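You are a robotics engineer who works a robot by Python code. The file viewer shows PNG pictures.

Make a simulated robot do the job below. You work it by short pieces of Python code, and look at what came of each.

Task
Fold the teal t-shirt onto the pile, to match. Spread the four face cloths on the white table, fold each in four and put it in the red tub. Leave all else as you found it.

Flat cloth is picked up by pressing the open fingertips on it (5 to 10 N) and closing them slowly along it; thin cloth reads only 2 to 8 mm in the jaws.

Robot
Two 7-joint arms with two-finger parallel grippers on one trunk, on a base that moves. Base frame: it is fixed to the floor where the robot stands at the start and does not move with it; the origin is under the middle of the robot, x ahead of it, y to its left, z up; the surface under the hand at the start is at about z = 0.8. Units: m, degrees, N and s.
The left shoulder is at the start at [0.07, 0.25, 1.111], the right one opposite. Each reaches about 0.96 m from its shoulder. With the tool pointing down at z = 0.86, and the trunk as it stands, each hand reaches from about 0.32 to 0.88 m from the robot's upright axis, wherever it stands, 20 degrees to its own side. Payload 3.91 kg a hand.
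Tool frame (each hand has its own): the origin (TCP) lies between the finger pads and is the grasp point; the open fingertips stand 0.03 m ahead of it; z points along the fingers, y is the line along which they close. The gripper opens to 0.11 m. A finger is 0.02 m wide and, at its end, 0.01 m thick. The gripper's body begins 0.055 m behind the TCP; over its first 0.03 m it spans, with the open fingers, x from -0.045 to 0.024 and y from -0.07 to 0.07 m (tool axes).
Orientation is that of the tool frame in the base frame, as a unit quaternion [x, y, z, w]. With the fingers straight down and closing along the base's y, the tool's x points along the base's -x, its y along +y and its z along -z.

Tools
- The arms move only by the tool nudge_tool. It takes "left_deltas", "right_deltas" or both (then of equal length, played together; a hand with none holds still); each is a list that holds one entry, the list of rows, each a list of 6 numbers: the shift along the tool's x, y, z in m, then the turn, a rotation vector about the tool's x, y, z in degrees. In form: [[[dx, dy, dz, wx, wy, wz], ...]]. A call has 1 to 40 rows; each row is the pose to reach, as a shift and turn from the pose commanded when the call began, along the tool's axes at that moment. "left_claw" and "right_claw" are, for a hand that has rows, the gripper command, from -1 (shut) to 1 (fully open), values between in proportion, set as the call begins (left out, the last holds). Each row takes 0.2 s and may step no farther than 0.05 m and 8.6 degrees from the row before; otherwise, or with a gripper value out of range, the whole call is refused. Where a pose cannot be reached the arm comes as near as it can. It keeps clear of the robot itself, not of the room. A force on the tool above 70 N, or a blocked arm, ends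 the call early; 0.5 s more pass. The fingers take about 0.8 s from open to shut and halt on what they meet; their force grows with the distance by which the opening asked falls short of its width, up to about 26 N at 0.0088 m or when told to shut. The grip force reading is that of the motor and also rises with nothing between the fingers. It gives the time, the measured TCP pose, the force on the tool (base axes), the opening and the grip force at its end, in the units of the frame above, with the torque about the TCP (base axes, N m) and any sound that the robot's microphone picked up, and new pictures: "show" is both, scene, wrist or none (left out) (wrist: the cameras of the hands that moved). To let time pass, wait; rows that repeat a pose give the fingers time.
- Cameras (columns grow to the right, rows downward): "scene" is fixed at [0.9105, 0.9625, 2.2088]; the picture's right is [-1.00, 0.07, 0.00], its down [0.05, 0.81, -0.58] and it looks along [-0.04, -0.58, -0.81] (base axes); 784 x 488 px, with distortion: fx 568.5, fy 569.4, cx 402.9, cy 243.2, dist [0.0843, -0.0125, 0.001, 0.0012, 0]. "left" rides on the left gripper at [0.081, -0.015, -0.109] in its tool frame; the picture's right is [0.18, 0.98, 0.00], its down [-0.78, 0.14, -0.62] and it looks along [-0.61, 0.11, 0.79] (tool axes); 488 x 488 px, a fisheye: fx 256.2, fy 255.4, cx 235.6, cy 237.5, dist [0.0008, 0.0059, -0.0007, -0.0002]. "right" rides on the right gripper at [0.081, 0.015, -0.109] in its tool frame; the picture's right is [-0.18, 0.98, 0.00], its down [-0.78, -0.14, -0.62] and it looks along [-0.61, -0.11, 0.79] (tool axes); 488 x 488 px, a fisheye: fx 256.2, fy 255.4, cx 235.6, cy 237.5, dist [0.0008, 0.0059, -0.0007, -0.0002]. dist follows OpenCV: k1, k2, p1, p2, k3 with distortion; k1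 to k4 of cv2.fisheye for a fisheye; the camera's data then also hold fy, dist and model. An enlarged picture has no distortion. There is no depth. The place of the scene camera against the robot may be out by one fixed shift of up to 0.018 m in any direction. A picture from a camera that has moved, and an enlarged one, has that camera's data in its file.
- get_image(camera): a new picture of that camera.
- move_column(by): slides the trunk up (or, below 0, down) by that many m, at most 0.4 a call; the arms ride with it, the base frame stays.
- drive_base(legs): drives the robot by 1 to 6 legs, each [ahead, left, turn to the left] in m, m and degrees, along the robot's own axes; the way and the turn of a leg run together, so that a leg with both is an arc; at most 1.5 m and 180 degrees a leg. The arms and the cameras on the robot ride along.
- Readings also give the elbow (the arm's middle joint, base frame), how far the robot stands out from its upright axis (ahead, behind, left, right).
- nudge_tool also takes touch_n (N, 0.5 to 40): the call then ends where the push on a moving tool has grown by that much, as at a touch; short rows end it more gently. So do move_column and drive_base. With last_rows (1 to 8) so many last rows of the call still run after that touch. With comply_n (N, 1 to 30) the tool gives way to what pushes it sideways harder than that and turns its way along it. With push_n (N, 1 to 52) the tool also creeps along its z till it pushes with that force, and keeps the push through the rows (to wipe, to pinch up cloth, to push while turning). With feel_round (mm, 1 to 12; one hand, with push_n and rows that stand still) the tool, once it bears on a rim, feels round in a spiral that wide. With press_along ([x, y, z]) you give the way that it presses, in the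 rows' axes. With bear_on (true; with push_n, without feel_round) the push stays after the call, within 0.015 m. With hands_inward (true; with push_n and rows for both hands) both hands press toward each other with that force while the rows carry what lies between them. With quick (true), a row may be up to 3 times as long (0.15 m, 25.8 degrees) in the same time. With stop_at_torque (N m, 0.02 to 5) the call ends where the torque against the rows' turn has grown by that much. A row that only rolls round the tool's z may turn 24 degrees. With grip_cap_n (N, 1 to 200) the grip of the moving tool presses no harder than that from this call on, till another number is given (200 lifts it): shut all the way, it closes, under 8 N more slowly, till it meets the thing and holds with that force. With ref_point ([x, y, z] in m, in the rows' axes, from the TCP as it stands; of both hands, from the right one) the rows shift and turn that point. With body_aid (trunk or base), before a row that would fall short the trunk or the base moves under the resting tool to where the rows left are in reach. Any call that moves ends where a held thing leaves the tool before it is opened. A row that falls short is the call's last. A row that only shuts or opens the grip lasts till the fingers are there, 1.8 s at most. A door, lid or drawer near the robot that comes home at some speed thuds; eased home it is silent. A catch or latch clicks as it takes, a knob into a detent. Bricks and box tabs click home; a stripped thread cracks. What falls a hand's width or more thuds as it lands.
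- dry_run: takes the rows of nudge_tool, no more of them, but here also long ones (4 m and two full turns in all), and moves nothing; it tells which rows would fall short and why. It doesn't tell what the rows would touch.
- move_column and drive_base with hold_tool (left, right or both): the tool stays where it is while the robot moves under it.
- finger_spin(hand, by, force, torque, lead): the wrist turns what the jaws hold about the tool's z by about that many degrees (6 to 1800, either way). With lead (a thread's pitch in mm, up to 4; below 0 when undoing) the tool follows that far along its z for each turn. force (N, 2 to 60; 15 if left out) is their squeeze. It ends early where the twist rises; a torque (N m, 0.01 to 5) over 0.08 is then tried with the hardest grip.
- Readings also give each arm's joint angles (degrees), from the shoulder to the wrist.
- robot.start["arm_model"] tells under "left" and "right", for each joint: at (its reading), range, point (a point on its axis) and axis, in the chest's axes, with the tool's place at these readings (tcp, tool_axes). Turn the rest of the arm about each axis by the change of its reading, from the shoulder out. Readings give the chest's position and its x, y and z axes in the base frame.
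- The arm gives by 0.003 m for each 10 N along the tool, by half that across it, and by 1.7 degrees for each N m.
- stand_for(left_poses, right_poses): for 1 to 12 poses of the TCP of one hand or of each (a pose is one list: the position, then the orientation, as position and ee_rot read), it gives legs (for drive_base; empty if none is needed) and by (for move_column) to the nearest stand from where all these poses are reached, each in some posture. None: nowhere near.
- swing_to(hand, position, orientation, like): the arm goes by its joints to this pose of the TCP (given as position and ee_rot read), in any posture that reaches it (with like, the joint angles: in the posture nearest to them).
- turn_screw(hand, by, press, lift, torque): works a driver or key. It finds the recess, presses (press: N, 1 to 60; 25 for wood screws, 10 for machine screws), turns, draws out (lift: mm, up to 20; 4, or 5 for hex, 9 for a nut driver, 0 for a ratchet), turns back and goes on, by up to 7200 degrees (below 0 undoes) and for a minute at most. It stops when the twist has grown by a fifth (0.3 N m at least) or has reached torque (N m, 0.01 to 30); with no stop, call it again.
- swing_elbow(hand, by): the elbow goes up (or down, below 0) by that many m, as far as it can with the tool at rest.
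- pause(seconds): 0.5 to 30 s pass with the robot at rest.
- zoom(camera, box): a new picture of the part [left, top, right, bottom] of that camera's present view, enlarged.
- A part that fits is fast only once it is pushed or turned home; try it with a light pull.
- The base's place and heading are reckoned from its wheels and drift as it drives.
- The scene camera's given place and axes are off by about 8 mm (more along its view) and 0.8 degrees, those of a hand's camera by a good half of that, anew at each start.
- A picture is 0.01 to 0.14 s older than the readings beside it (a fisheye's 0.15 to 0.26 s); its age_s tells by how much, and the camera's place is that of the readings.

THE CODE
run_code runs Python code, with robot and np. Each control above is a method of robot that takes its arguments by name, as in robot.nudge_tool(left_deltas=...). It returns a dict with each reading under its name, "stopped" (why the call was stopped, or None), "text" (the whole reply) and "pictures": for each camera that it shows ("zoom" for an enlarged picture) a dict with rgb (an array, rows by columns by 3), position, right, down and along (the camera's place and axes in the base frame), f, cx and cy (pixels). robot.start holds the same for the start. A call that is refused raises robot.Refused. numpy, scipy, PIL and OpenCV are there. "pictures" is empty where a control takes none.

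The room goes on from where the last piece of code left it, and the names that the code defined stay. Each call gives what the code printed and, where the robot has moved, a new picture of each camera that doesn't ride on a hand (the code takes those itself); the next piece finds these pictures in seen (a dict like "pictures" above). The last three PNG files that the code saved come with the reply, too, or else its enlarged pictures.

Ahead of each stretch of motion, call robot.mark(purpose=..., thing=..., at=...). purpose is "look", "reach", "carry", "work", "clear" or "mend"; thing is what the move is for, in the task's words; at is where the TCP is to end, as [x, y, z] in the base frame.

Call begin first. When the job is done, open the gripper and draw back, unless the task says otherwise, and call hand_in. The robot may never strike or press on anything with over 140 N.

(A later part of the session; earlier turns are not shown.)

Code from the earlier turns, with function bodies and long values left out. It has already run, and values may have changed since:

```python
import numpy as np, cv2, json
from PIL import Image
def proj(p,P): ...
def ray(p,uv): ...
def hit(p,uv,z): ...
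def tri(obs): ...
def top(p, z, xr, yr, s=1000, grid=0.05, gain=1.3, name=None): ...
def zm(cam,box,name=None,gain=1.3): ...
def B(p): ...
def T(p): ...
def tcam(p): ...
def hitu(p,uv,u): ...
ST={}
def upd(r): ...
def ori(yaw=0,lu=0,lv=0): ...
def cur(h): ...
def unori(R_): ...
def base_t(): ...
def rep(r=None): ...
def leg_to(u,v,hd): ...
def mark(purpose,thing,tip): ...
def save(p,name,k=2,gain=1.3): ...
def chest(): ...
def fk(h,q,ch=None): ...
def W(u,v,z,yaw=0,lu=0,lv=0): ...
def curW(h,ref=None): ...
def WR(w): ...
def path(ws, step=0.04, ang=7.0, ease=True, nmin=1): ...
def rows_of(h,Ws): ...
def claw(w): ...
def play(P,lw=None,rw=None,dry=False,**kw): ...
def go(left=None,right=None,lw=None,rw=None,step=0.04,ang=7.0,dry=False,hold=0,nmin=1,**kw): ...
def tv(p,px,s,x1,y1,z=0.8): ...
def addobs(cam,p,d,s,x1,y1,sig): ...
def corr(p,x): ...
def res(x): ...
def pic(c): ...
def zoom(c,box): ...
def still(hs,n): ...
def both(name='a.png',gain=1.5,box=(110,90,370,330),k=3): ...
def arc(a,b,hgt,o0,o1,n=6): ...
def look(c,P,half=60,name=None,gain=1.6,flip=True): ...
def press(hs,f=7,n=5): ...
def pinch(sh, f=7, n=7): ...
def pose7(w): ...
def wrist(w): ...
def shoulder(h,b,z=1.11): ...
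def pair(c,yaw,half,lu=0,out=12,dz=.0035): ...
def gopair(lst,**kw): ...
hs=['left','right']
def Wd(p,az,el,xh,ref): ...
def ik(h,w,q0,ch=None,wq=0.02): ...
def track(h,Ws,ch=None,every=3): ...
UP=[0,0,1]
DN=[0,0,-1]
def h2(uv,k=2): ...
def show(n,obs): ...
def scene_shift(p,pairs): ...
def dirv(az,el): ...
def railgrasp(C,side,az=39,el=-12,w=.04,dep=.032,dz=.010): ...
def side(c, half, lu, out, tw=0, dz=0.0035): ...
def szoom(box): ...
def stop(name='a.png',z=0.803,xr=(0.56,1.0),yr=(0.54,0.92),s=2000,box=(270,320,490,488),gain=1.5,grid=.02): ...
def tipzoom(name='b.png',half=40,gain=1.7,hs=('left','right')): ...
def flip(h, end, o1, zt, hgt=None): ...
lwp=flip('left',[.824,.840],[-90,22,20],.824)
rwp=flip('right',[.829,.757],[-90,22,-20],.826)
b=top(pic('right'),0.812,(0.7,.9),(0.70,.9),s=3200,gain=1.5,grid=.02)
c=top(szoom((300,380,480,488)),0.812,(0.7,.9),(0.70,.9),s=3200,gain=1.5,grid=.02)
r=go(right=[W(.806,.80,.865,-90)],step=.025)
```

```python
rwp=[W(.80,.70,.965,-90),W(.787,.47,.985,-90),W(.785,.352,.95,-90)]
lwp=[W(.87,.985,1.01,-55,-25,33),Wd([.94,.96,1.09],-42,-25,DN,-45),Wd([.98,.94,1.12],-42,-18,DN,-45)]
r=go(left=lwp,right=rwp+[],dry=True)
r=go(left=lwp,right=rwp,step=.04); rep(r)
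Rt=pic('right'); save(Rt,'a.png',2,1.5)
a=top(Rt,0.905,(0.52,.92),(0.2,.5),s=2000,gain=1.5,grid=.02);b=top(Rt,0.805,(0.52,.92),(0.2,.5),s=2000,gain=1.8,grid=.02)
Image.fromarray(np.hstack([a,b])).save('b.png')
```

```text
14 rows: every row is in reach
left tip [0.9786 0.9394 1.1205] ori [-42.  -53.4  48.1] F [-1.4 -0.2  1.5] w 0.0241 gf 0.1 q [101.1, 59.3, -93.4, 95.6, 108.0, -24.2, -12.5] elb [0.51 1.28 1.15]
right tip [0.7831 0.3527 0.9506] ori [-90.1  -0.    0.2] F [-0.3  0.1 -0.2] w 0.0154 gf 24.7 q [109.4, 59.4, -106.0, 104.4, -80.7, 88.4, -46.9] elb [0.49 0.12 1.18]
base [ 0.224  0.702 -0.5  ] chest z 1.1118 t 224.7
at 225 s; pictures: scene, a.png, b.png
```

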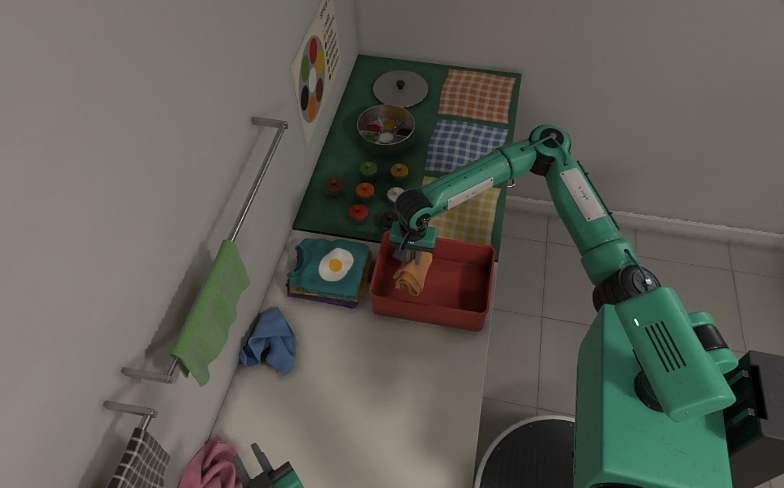

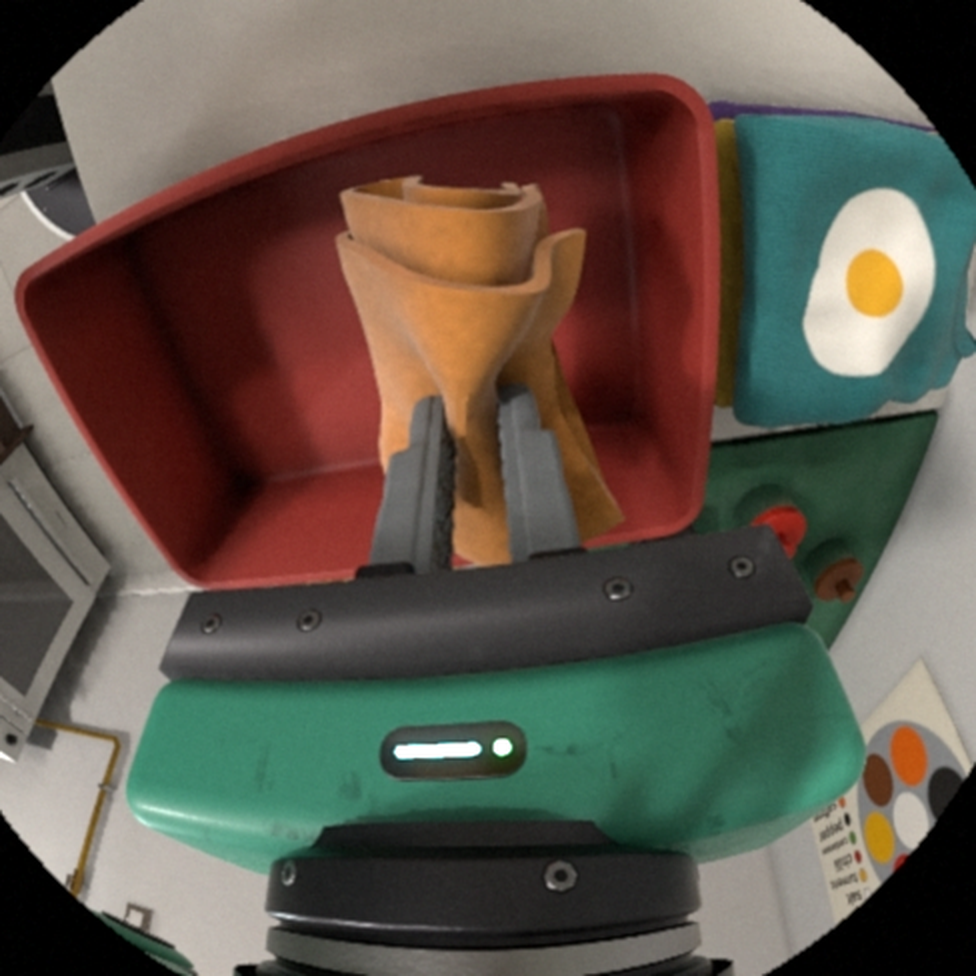

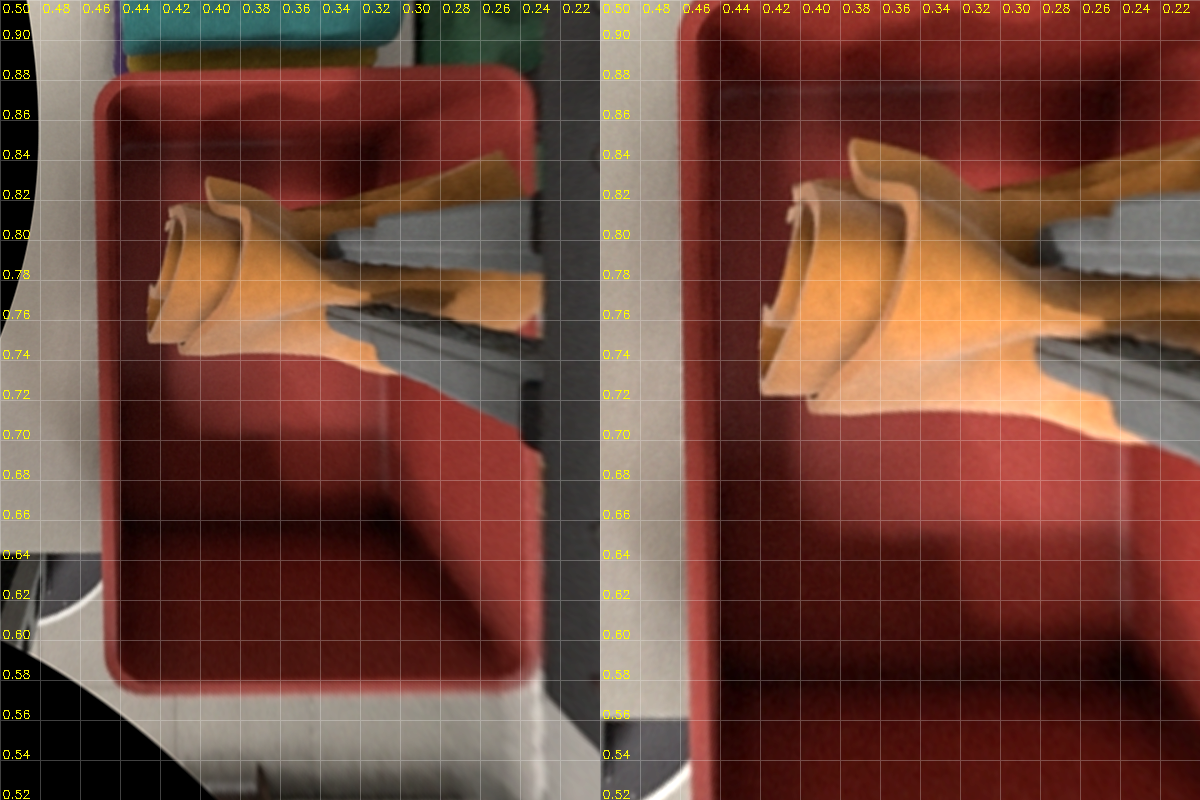

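```python
r=go(right=[W(.783,.345,.865,-90),W(.795,.345,.828,-90)],step=.025,nmin=5); rep(r)
a=look('right',cur('right')[0],110)
mark('clear','orange face cloth',[.795,.345,.94])
r=play({'right':[curW('right')+[0,0,-.002*i,0,0,0] for i in(1,2,3,3)]},rw=.062); rep(r)
b=look('right',cur('right')[0],110)
r=go(right=[W(.795,.345,.87,-90),W(.80,.35,.95,-95,-5,-4)],step=.035)
c=look('right',[.79,.345,.81],80)
Image.fromarray(np.clip(np.hstack([x['rgb'][::-1,::-1] for x in(a,b,c)])*1.6,0,255).astype(np.uint8)).save('a.png')
save(szoom((360,220,510,340)),'b.png',1.5,1.7)
```

```text
left tip [0.9785 0.9395 1.1206] ori [-42.  -53.4  48.1] F [-1.4 -0.1  1.6] w 0.0241 gf 0.1 q [101.2, 59.3, -93.3, 95.5, 108.1, -24.3, -12.4] elb [0.51 1.28 1.15]
right tip [0.795  0.3456 0.828 ] ori [-90.1  -0.1   0.2] F [0.  0.2 1.6] w 0.0154 gf 24.8 q [99.0, 58.1, -111.1, 101.8, -88.3, 75.9, -47.7] elb [0.51 0.12 1.14]
base [ 0.224  0.702 -0.5  ] chest z 1.1107 t 226.7
left tip [0.9784 0.9394 1.1206] ori [-42.  -53.4  48.1] F [-1.5 -0.2  1.5] w 0.0241 gf 0.0 q [101.2, 59.3, -93.3, 95.5, 108.1, -24.3, -12.4] elb [0.51 1.28 1.15]
right tip [0.7945 0.3453 0.8231] ori [-90.1   0.   -0.2] F [-0.1  0.4  2.8] w 0.0619 gf 0.0 q [98.5, 58.1, -111.1, 101.6, -88.4, 75.3, -48.0] elb [0.51 0.12 1.14]
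base [ 0.224  0.702 -0.5  ] chest z 1.1107 t 227.6
at 229 s; pictures: scene, a.png, b.png
```

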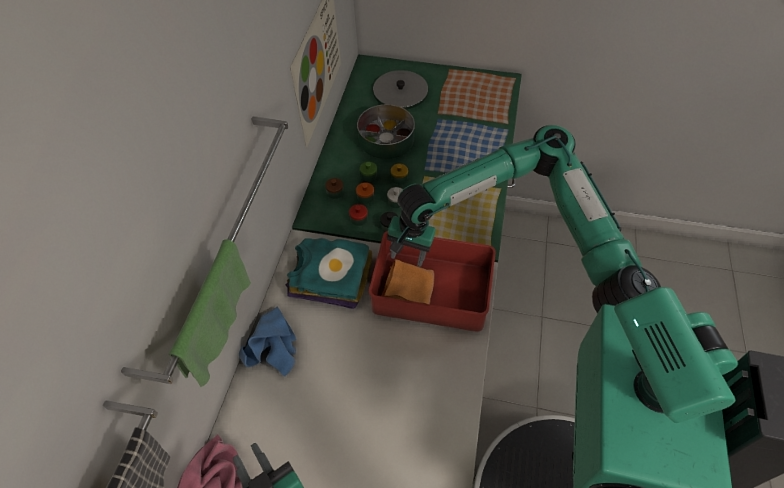

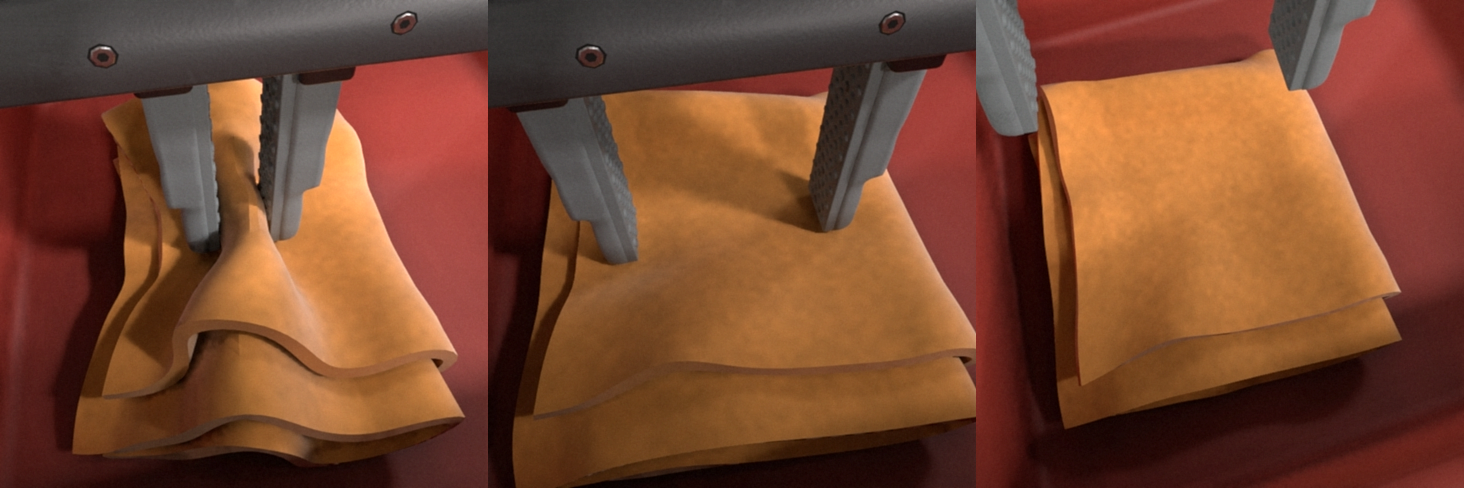

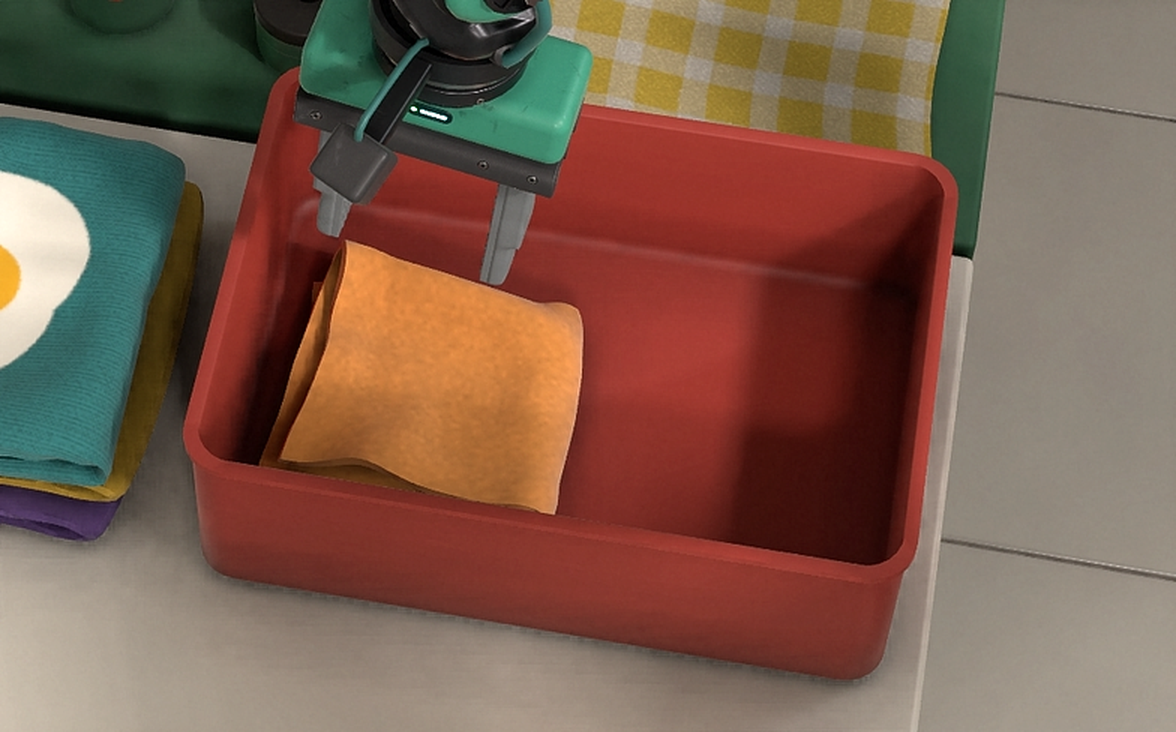

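```python
mark('reach','green face cloth',[1.11,.615,1.15])
rwp=[W(.86,.42,1.04,-112,-26,-22),Wd([.98,.52,1.12],42,-18,UP,-135)]
r=go(right=rwp,rw=.04); rep(r)
La=pic('left');Ra=pic('right'); save(La,'a.png',2,1.6); save(Ra,'b.png',2,1.4)
zq=szoom([130,220,290,400]); save(zq,'c.png',1.8,1.5)
```

```text
left tip [0.9785 0.9395 1.1205] ori [-42.  -53.4  48.1] F [-1.4 -0.2  1.5] w 0.0241 gf 0.0 q [101.2, 59.4, -93.4, 95.6, 108.0, -24.3, -12.4] elb [0.51 1.28 1.15]
right tip [0.98   0.5202 1.1195] ori [-138.   -53.3  -48.4] F [1.8 0.7 0.6] w 0.04 gf 0.1 q [100.9, 53.0, -93.5, 96.5, -85.0, 22.4, 2.3] elb [0.54 0.14 1.16]
base [ 0.224  0.702 -0.5  ] chest z 1.1112 t 232.2
at 232 s; pictures: scene, a.png, b.png, c.png
```

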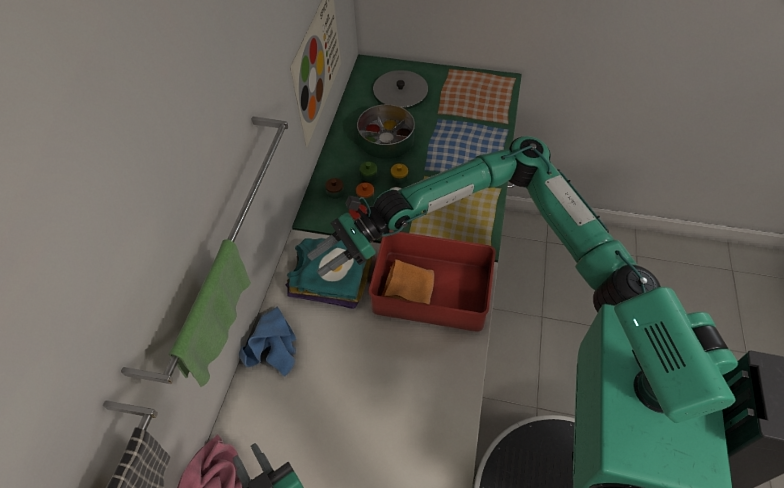

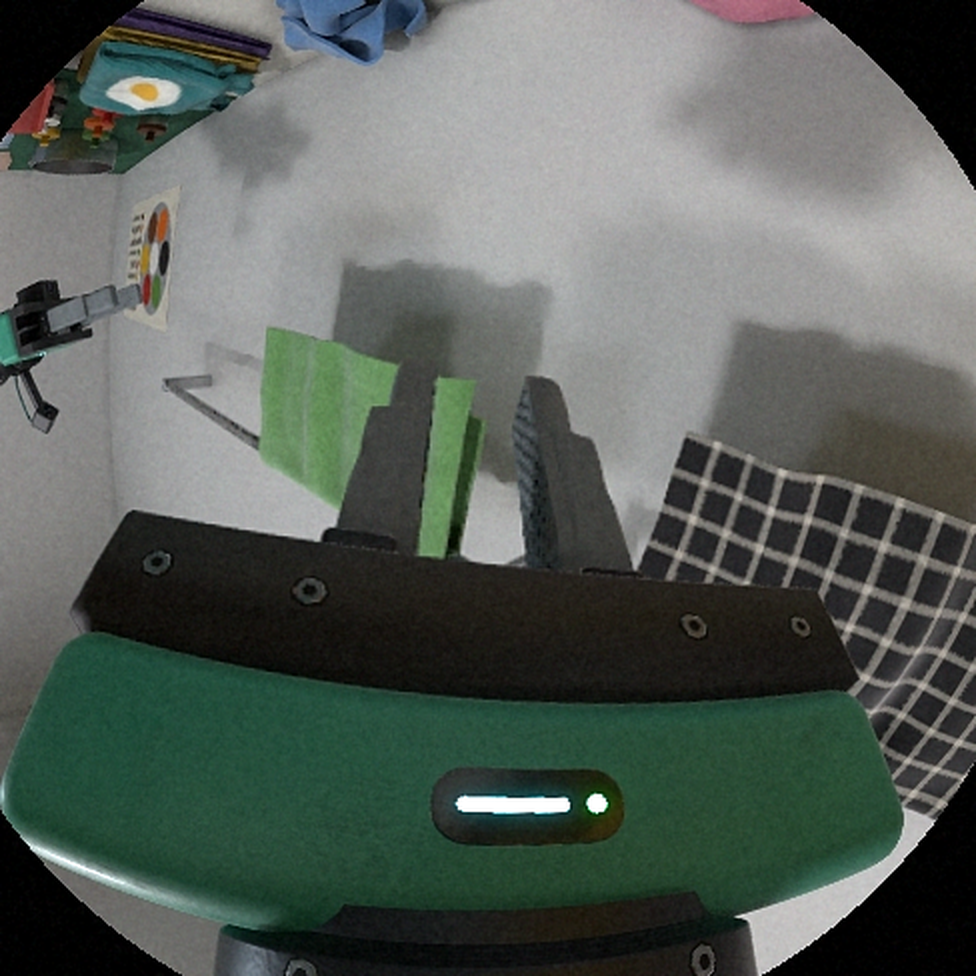

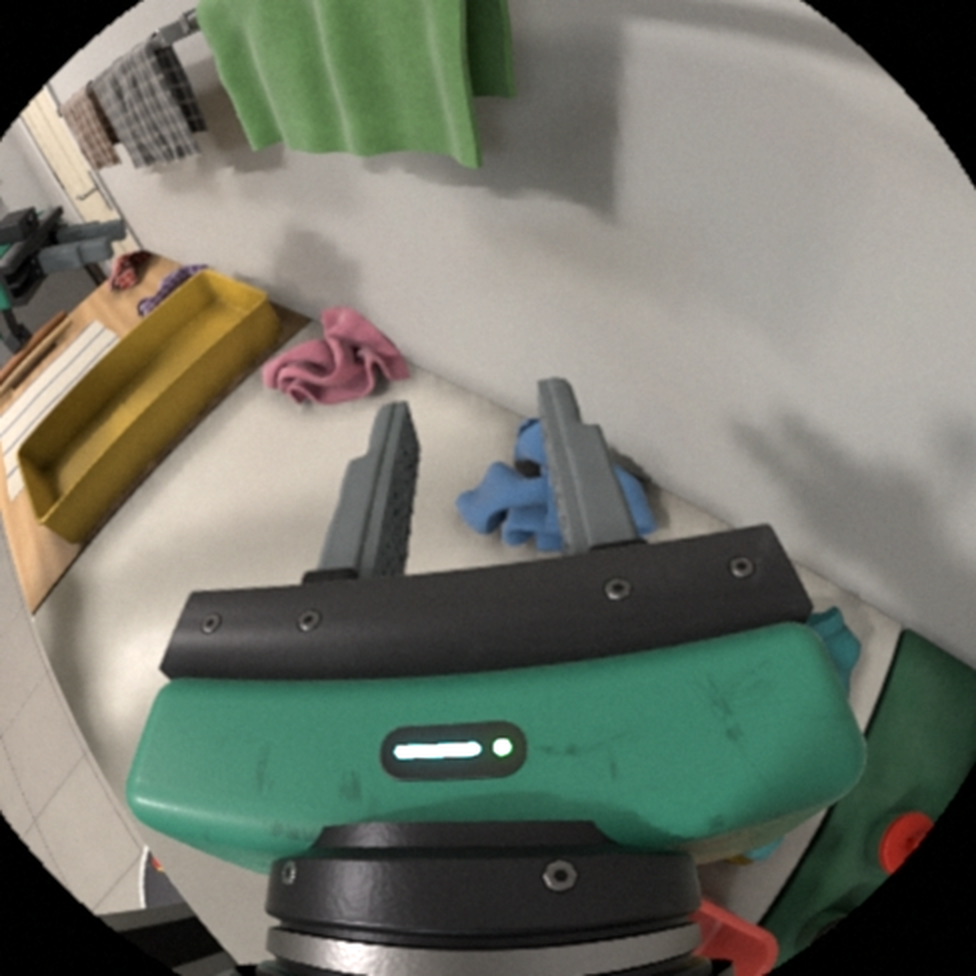

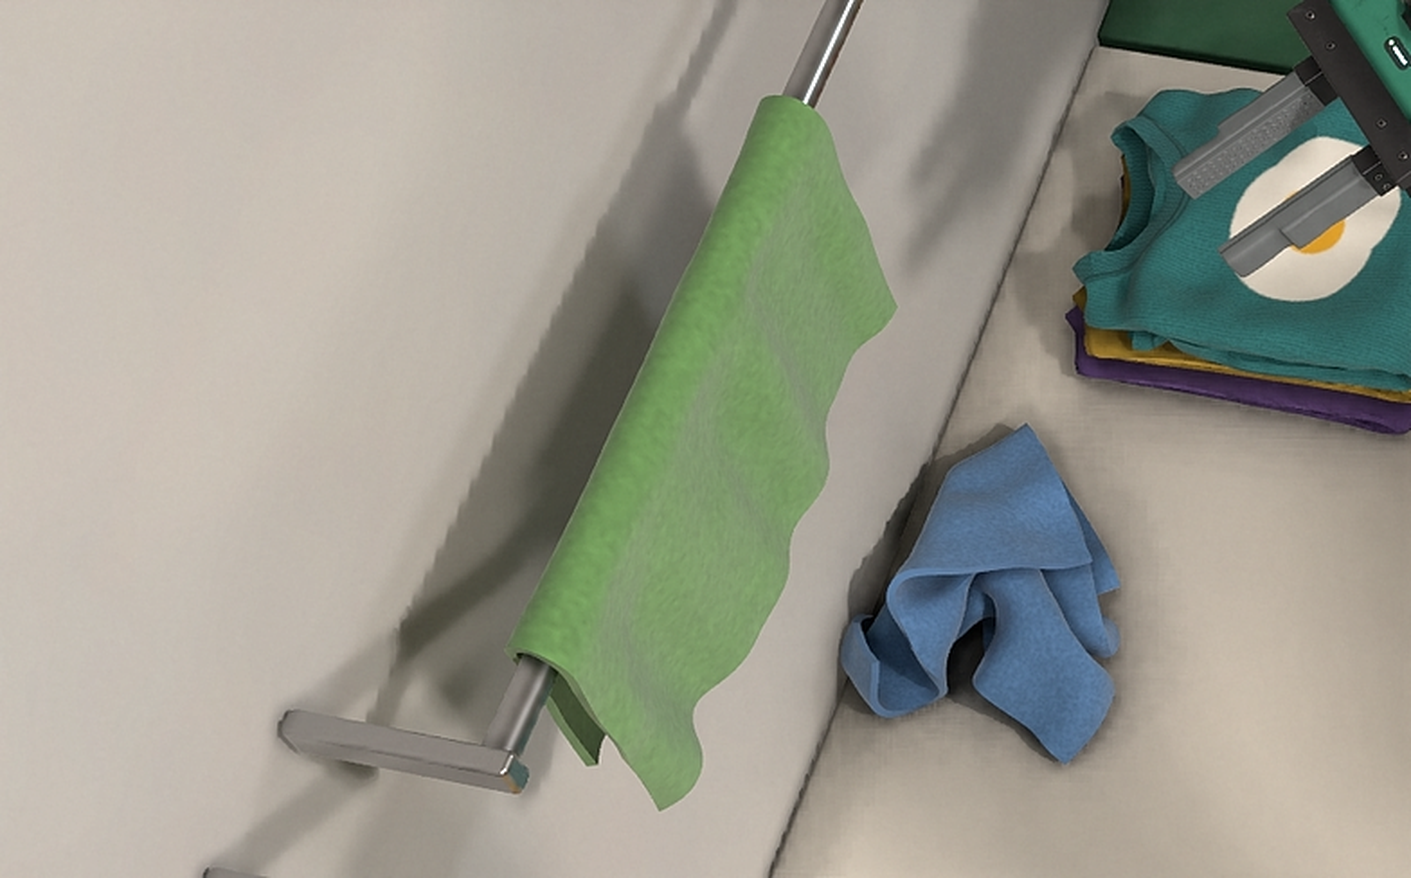

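```python
FL=show('FL',[(La,h2((476,380))),(Ra,h2((253,150))),(zq,h2((660,810),1.8))]); FR=show('FR',[(La,h2((268,327))),(Ra,h2((480,166))),(zq,h2((896,305),1.8))])
show('checked',[(La,h2((688,432))),(Ra,h2((200,152)))])
gl=railgrasp(FL,'left',dep=.034); gr=railgrasp(FR,'right')
r=go(left=gl,right=gr,dry=True)
if 'short' not in r['text']:
    r=go(left=gl,right=gr,lw=.04,rw=.04,step=.025); rep(r); both('a.png',box=(60,40,420,330),k=2.2)
    save(szoom([140,240,290,400]),'c.png',1.6,1.5)
```

```text
FL [1.1027 0.841  1.1428] [0.004  0.0029 0.0042]
FR [1.0947 0.6018 1.1434] [0.0034 0.0004 0.0035]
checked [1.1078 0.9754 1.1368] [0.0007 0.0007]
6 rows: every row is in reach
left tip [1.1151 0.823  1.1534] ori [-39.4 -60.8  49.5] F [-1.6  0.   1.8] w 0.0403 gf 0.0 q [99.2, 34.2, -92.3, 69.3, 107.5, -17.2, -11.9] elb [0.63 1.16 1.17]
right tip [1.1082 0.6185 1.1531] ori [-141.1  -60.4  -49. ] F [2.1 1.  1. ] w 0.04 gf 0.1 q [98.1, 30.2, -89.9, 69.8, -86.3, 18.2, 1.3] elb [0.64 0.26 1.16]
base [ 0.224  0.702 -0.5  ] chest z 1.1104 t 234.6
at 235 s; pictures: scene, a.png, c.png
```

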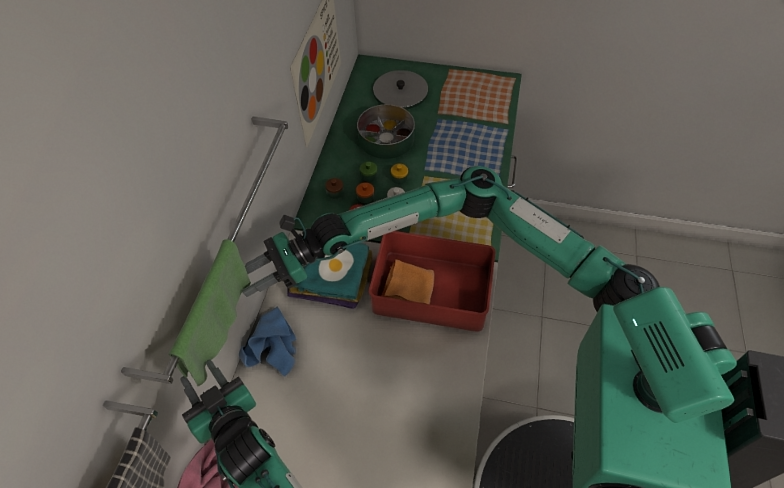

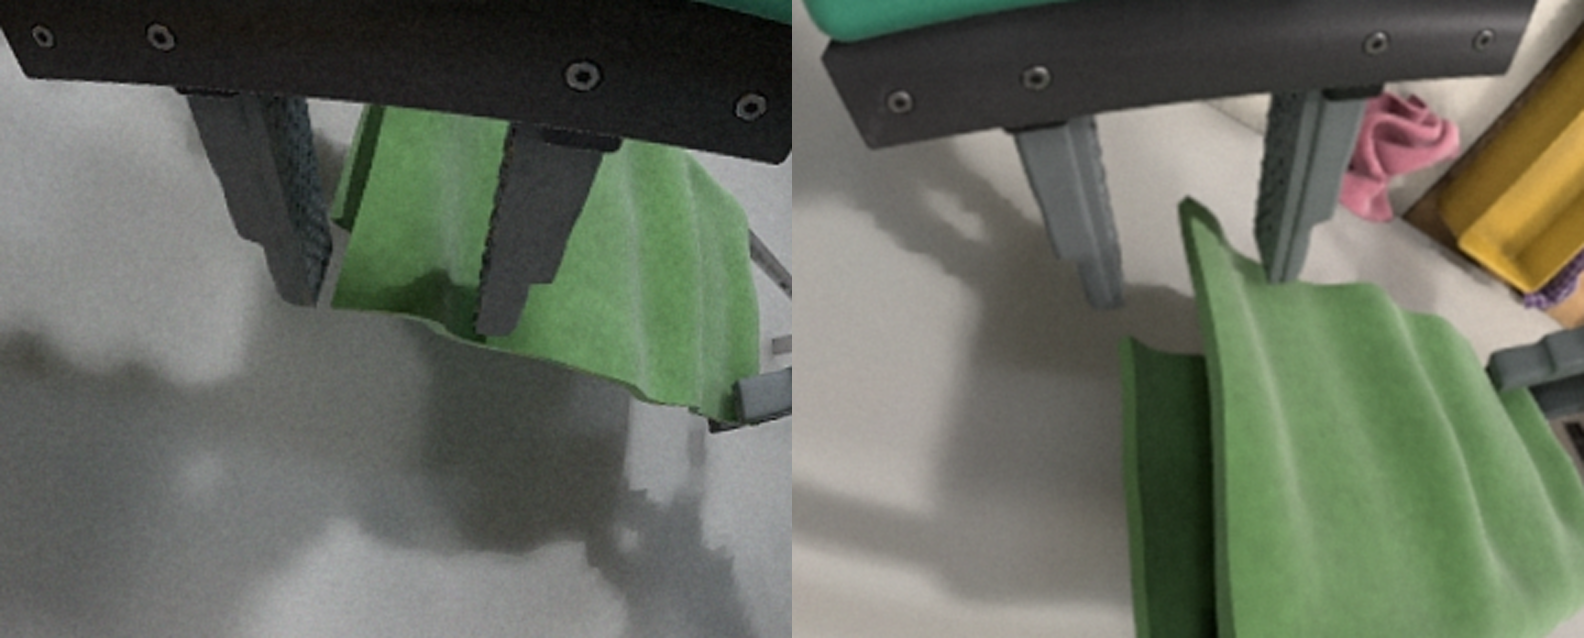

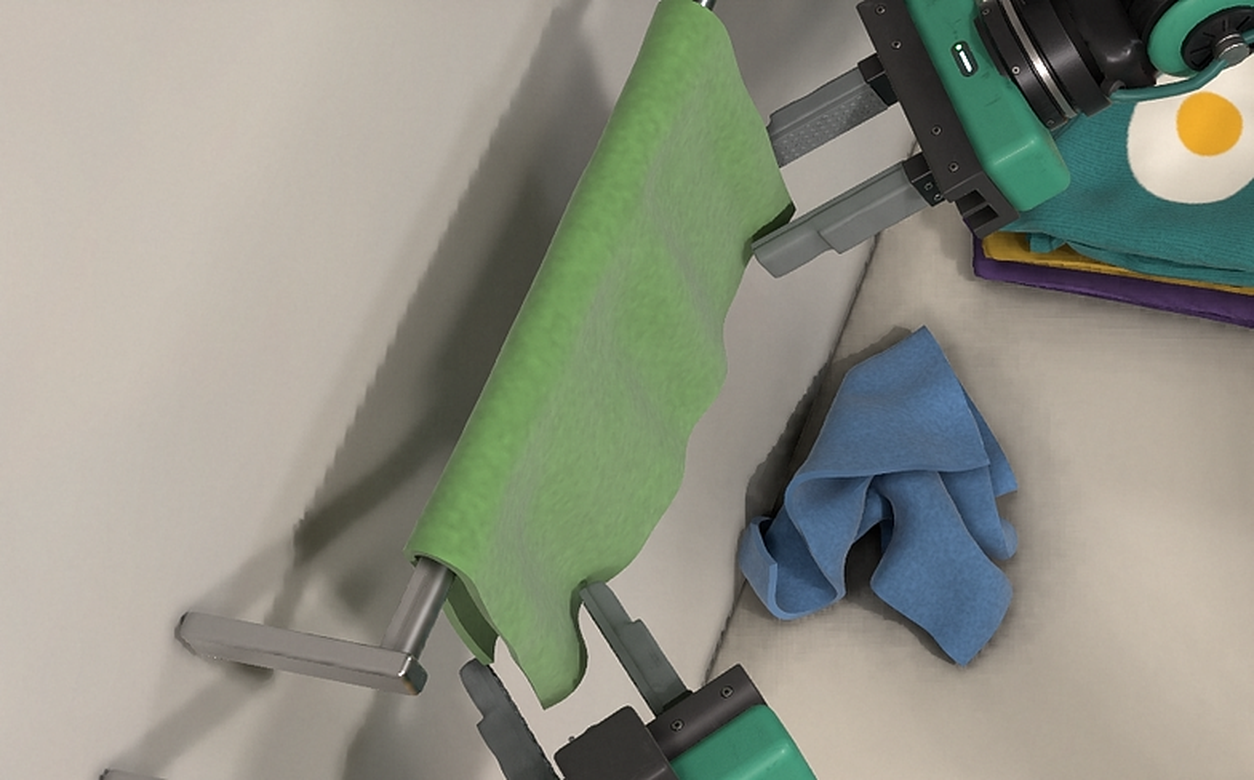

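```python
mark('work','green face cloth',[1.105,.62,1.153])
r=play({h:[curW(h)+[-.001*i,(-.0006 if h=='left' else .0006)*i,0,0,0,0] for i in(1,2,3,4,4)] for h in hs},lw=0,rw=0); print(ST['left_grip_width'],ST['right_grip_width'])
VC=.72
if min(ST['left_grip_width'],ST['right_grip_width'])>.0015:
    mark('carry','green face cloth',[.645,VC,.813])
    r=gopair([side([1.04,VC,1.185],.099,-50,50,35),side([.93,VC,1.22],.099,-30,46,18),side([.86,VC,1.20],.099,-14,38,4)],step=.025); rep(r); both('a.png',box=(10,0,470,330),k=1.7)
```

```text
0.0034 0.0028
left tip [0.8588 0.8177 1.2001] ori [ -4.  -14.1  37.8] F [-0.2 -0.5  0.5] w 0.0034 gf 25.6 q [123.8, 42.7, -100.1, 90.0, 129.5, -65.4, 42.7] elb [0.55 1.21 1.28]
right tip [0.8601 0.6199 1.2025] ori [-175.7  -14.   -38.3] F [ 1.   0.2 -0.1] w 0.0028 gf 26.3 q [117.9, 38.5, -91.7, 88.4, -55.7, 66.9, 47.1] elb [0.57 0.22 1.26]
base [ 0.224  0.702 -0.5  ] chest z 1.1108 t 241.0
at 242 s; pictures: scene, a.png
```

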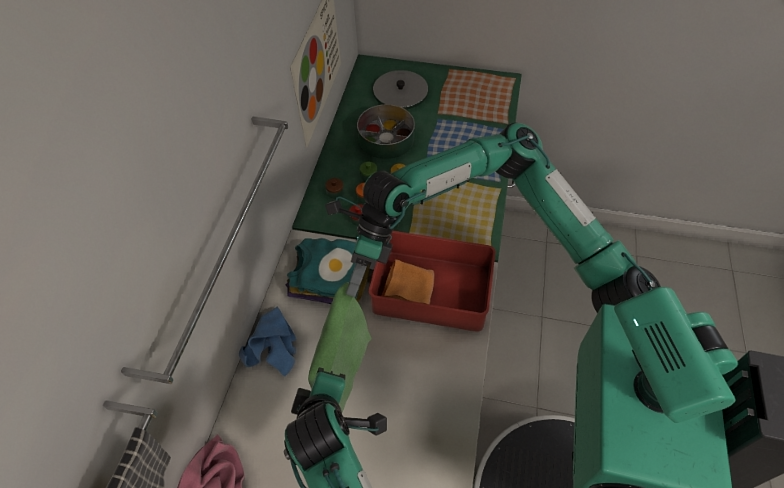

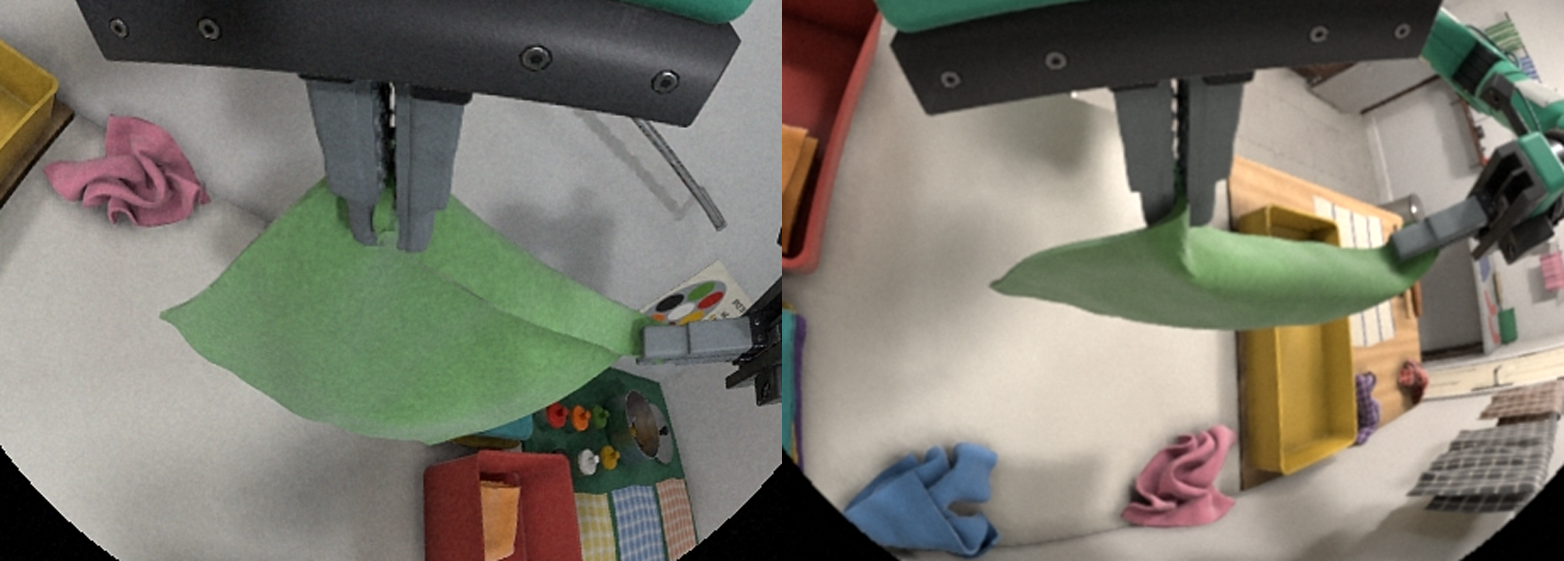

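```python
lst=[side([.915,VC,1.13],.099,-6,32),side([.935,VC,1.06],.099,-4,30),side([.875,VC,1.0],.099,-8,28),side([.78,VC,.912],.099,-10,26),side([.705,VC,.85],.099,-10,25),side([.66,VC,.827],.099,-8,25),side([.645,VC,.813],.100,-4,25)]
mark('work','green face cloth',[.645,VC,.813])
r=gopair(lst,step=.03); rep(r); both('b.png',box=(10,0,470,330),k=1.7); p=stop('a.png')
```

```text
left tip [0.644  0.8199 0.8135] ori [ 0.  -3.6 25.2] F [-0.2 -0.9  0.3] w 0.0034 gf 25.8 q [103.5, 49.9, -124.2, 132.1, 79.8, -41.2, 82.4] elb [0.56 1.24 1.16]
right tip [0.644  0.6204 0.8167] ori [179.8  -4.3 -24.9] F [0.3 0.5 0.2] w 0.0028 gf 26.1 q [101.8, 42.9, -121.0, 130.8, -102.9, 42.1, 89.5] elb [0.59 0.19 1.16]
base [ 0.224  0.702 -0.5  ] chest z 1.1115 t 246.9
at 247 s; pictures: scene, b.png, a.png
```

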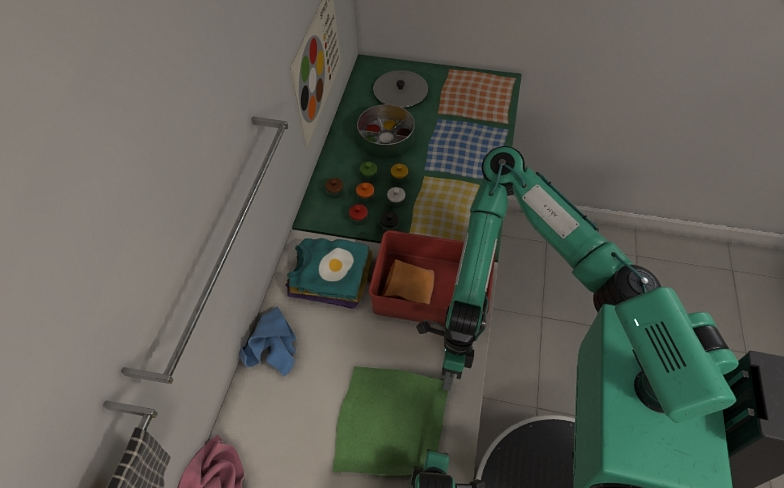

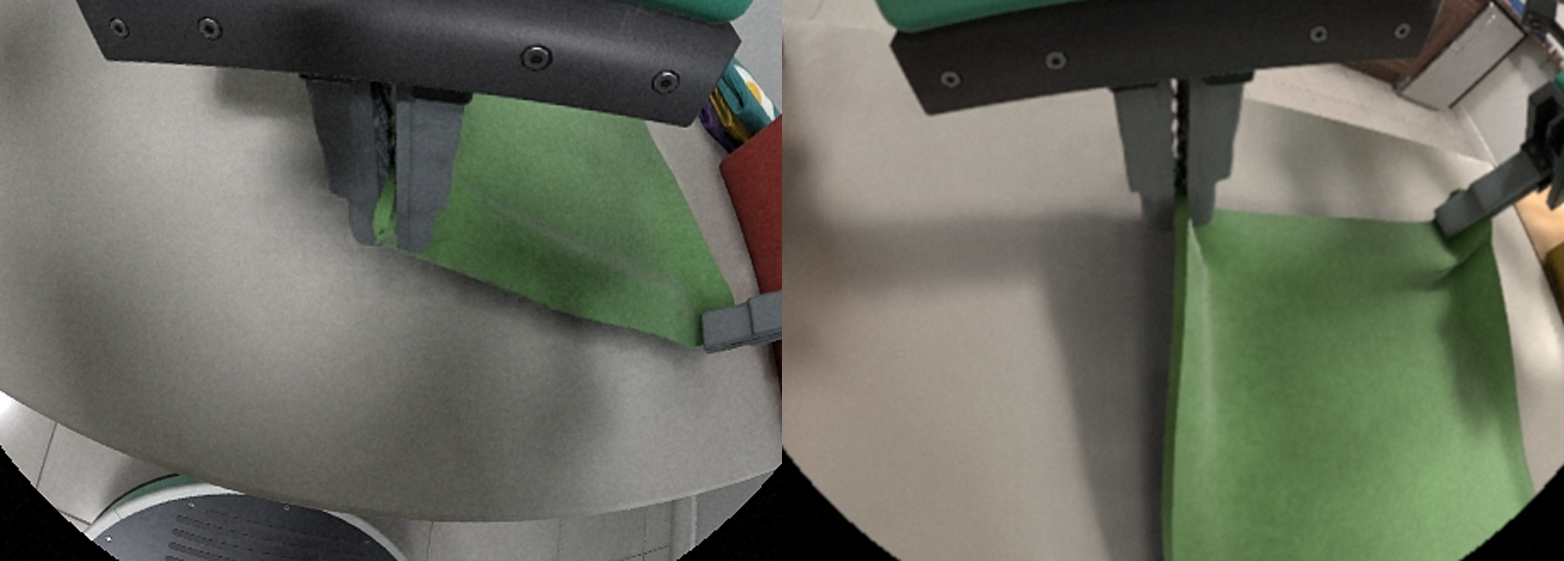

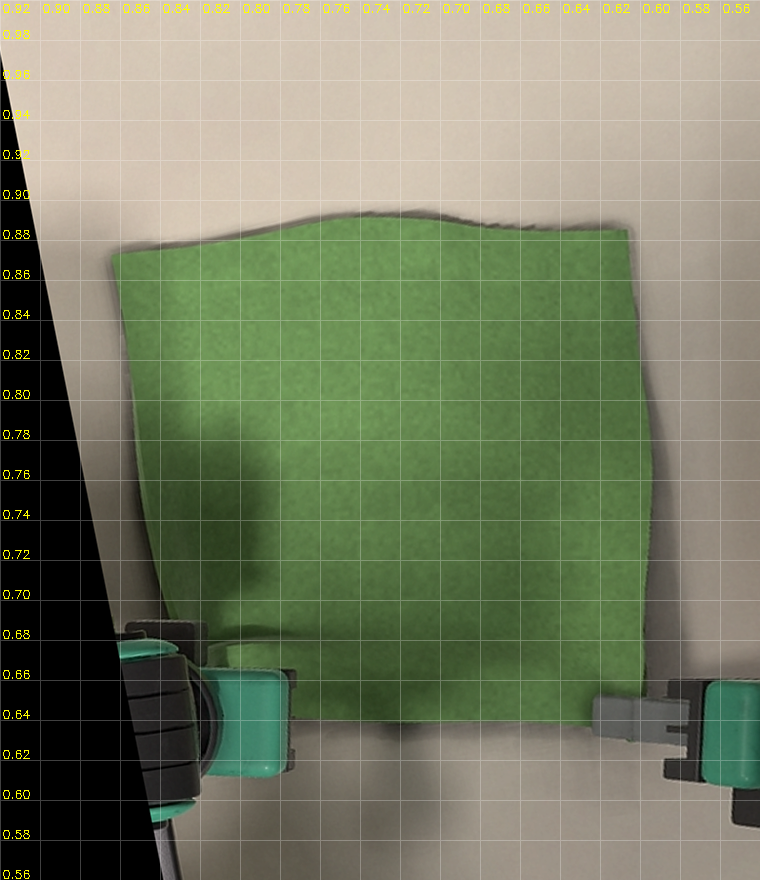

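```python
mark('clear','green face cloth',[.65,.58,.87])
r=gopair([side([.644,VC,.815],.102,-3,23)],lw=.018,rw=.018,nmin=3)
r=gopair([side([.644,VC,.814],.120,-2,16),side([.646,VC,.822],.138,0,10),side([.652,VC,.87],.142,0,6)],step=.02)
p=stop('a.png'); lz=look('left',[.64,.84,.803],70,'c.png')
mark('reach','green face cloth',[.872,.615,.803])
r=go(left=[W(.648,.75,.885,0,0,2),W(.645,.606,.86,0,0,-3)],right=[W(.78,.59,.89,-180,0,-4),W(.872,.615,.864,-180,0,-3)],lw=.03,rw=.03); rep(r)
a=top(pic('left'),0.803,(0.58,.78),(0.55,0.88),s=2400,gain=1.7,grid=.02);b=top(pic('right'),0.803,(0.74,.94),(0.55,.88),s=2400,gain=1.5,grid=.02)
Image.fromarray(np.vstack([b,a])).save('b.png')
```

```text
left tip [0.646  0.6064 0.8591] ori [ 0.   0.2 -3.2] F [0.1 0.1 0.1] w 0.0305 gf 0.1 q [109.7, -0.2, -112.6, 105.1, 105.3, -67.1, 98.3] elb [0.67 0.93 1.24]
right tip [0.8722 0.6144 0.8628] ori [-179.8    0.3   -3. ] F [-0.5 -0.2  0.1] w 0.0297 gf 0.2 q [104.1, 21.3, -115.5, 83.7, -72.3, 69.4, 55.6] elb [0.66 0.32 1.2 ]
base [ 0.224  0.702 -0.5  ] chest z 1.1107 t 252.6
at 253 s; pictures: scene, a.png, c.png, b.png
```

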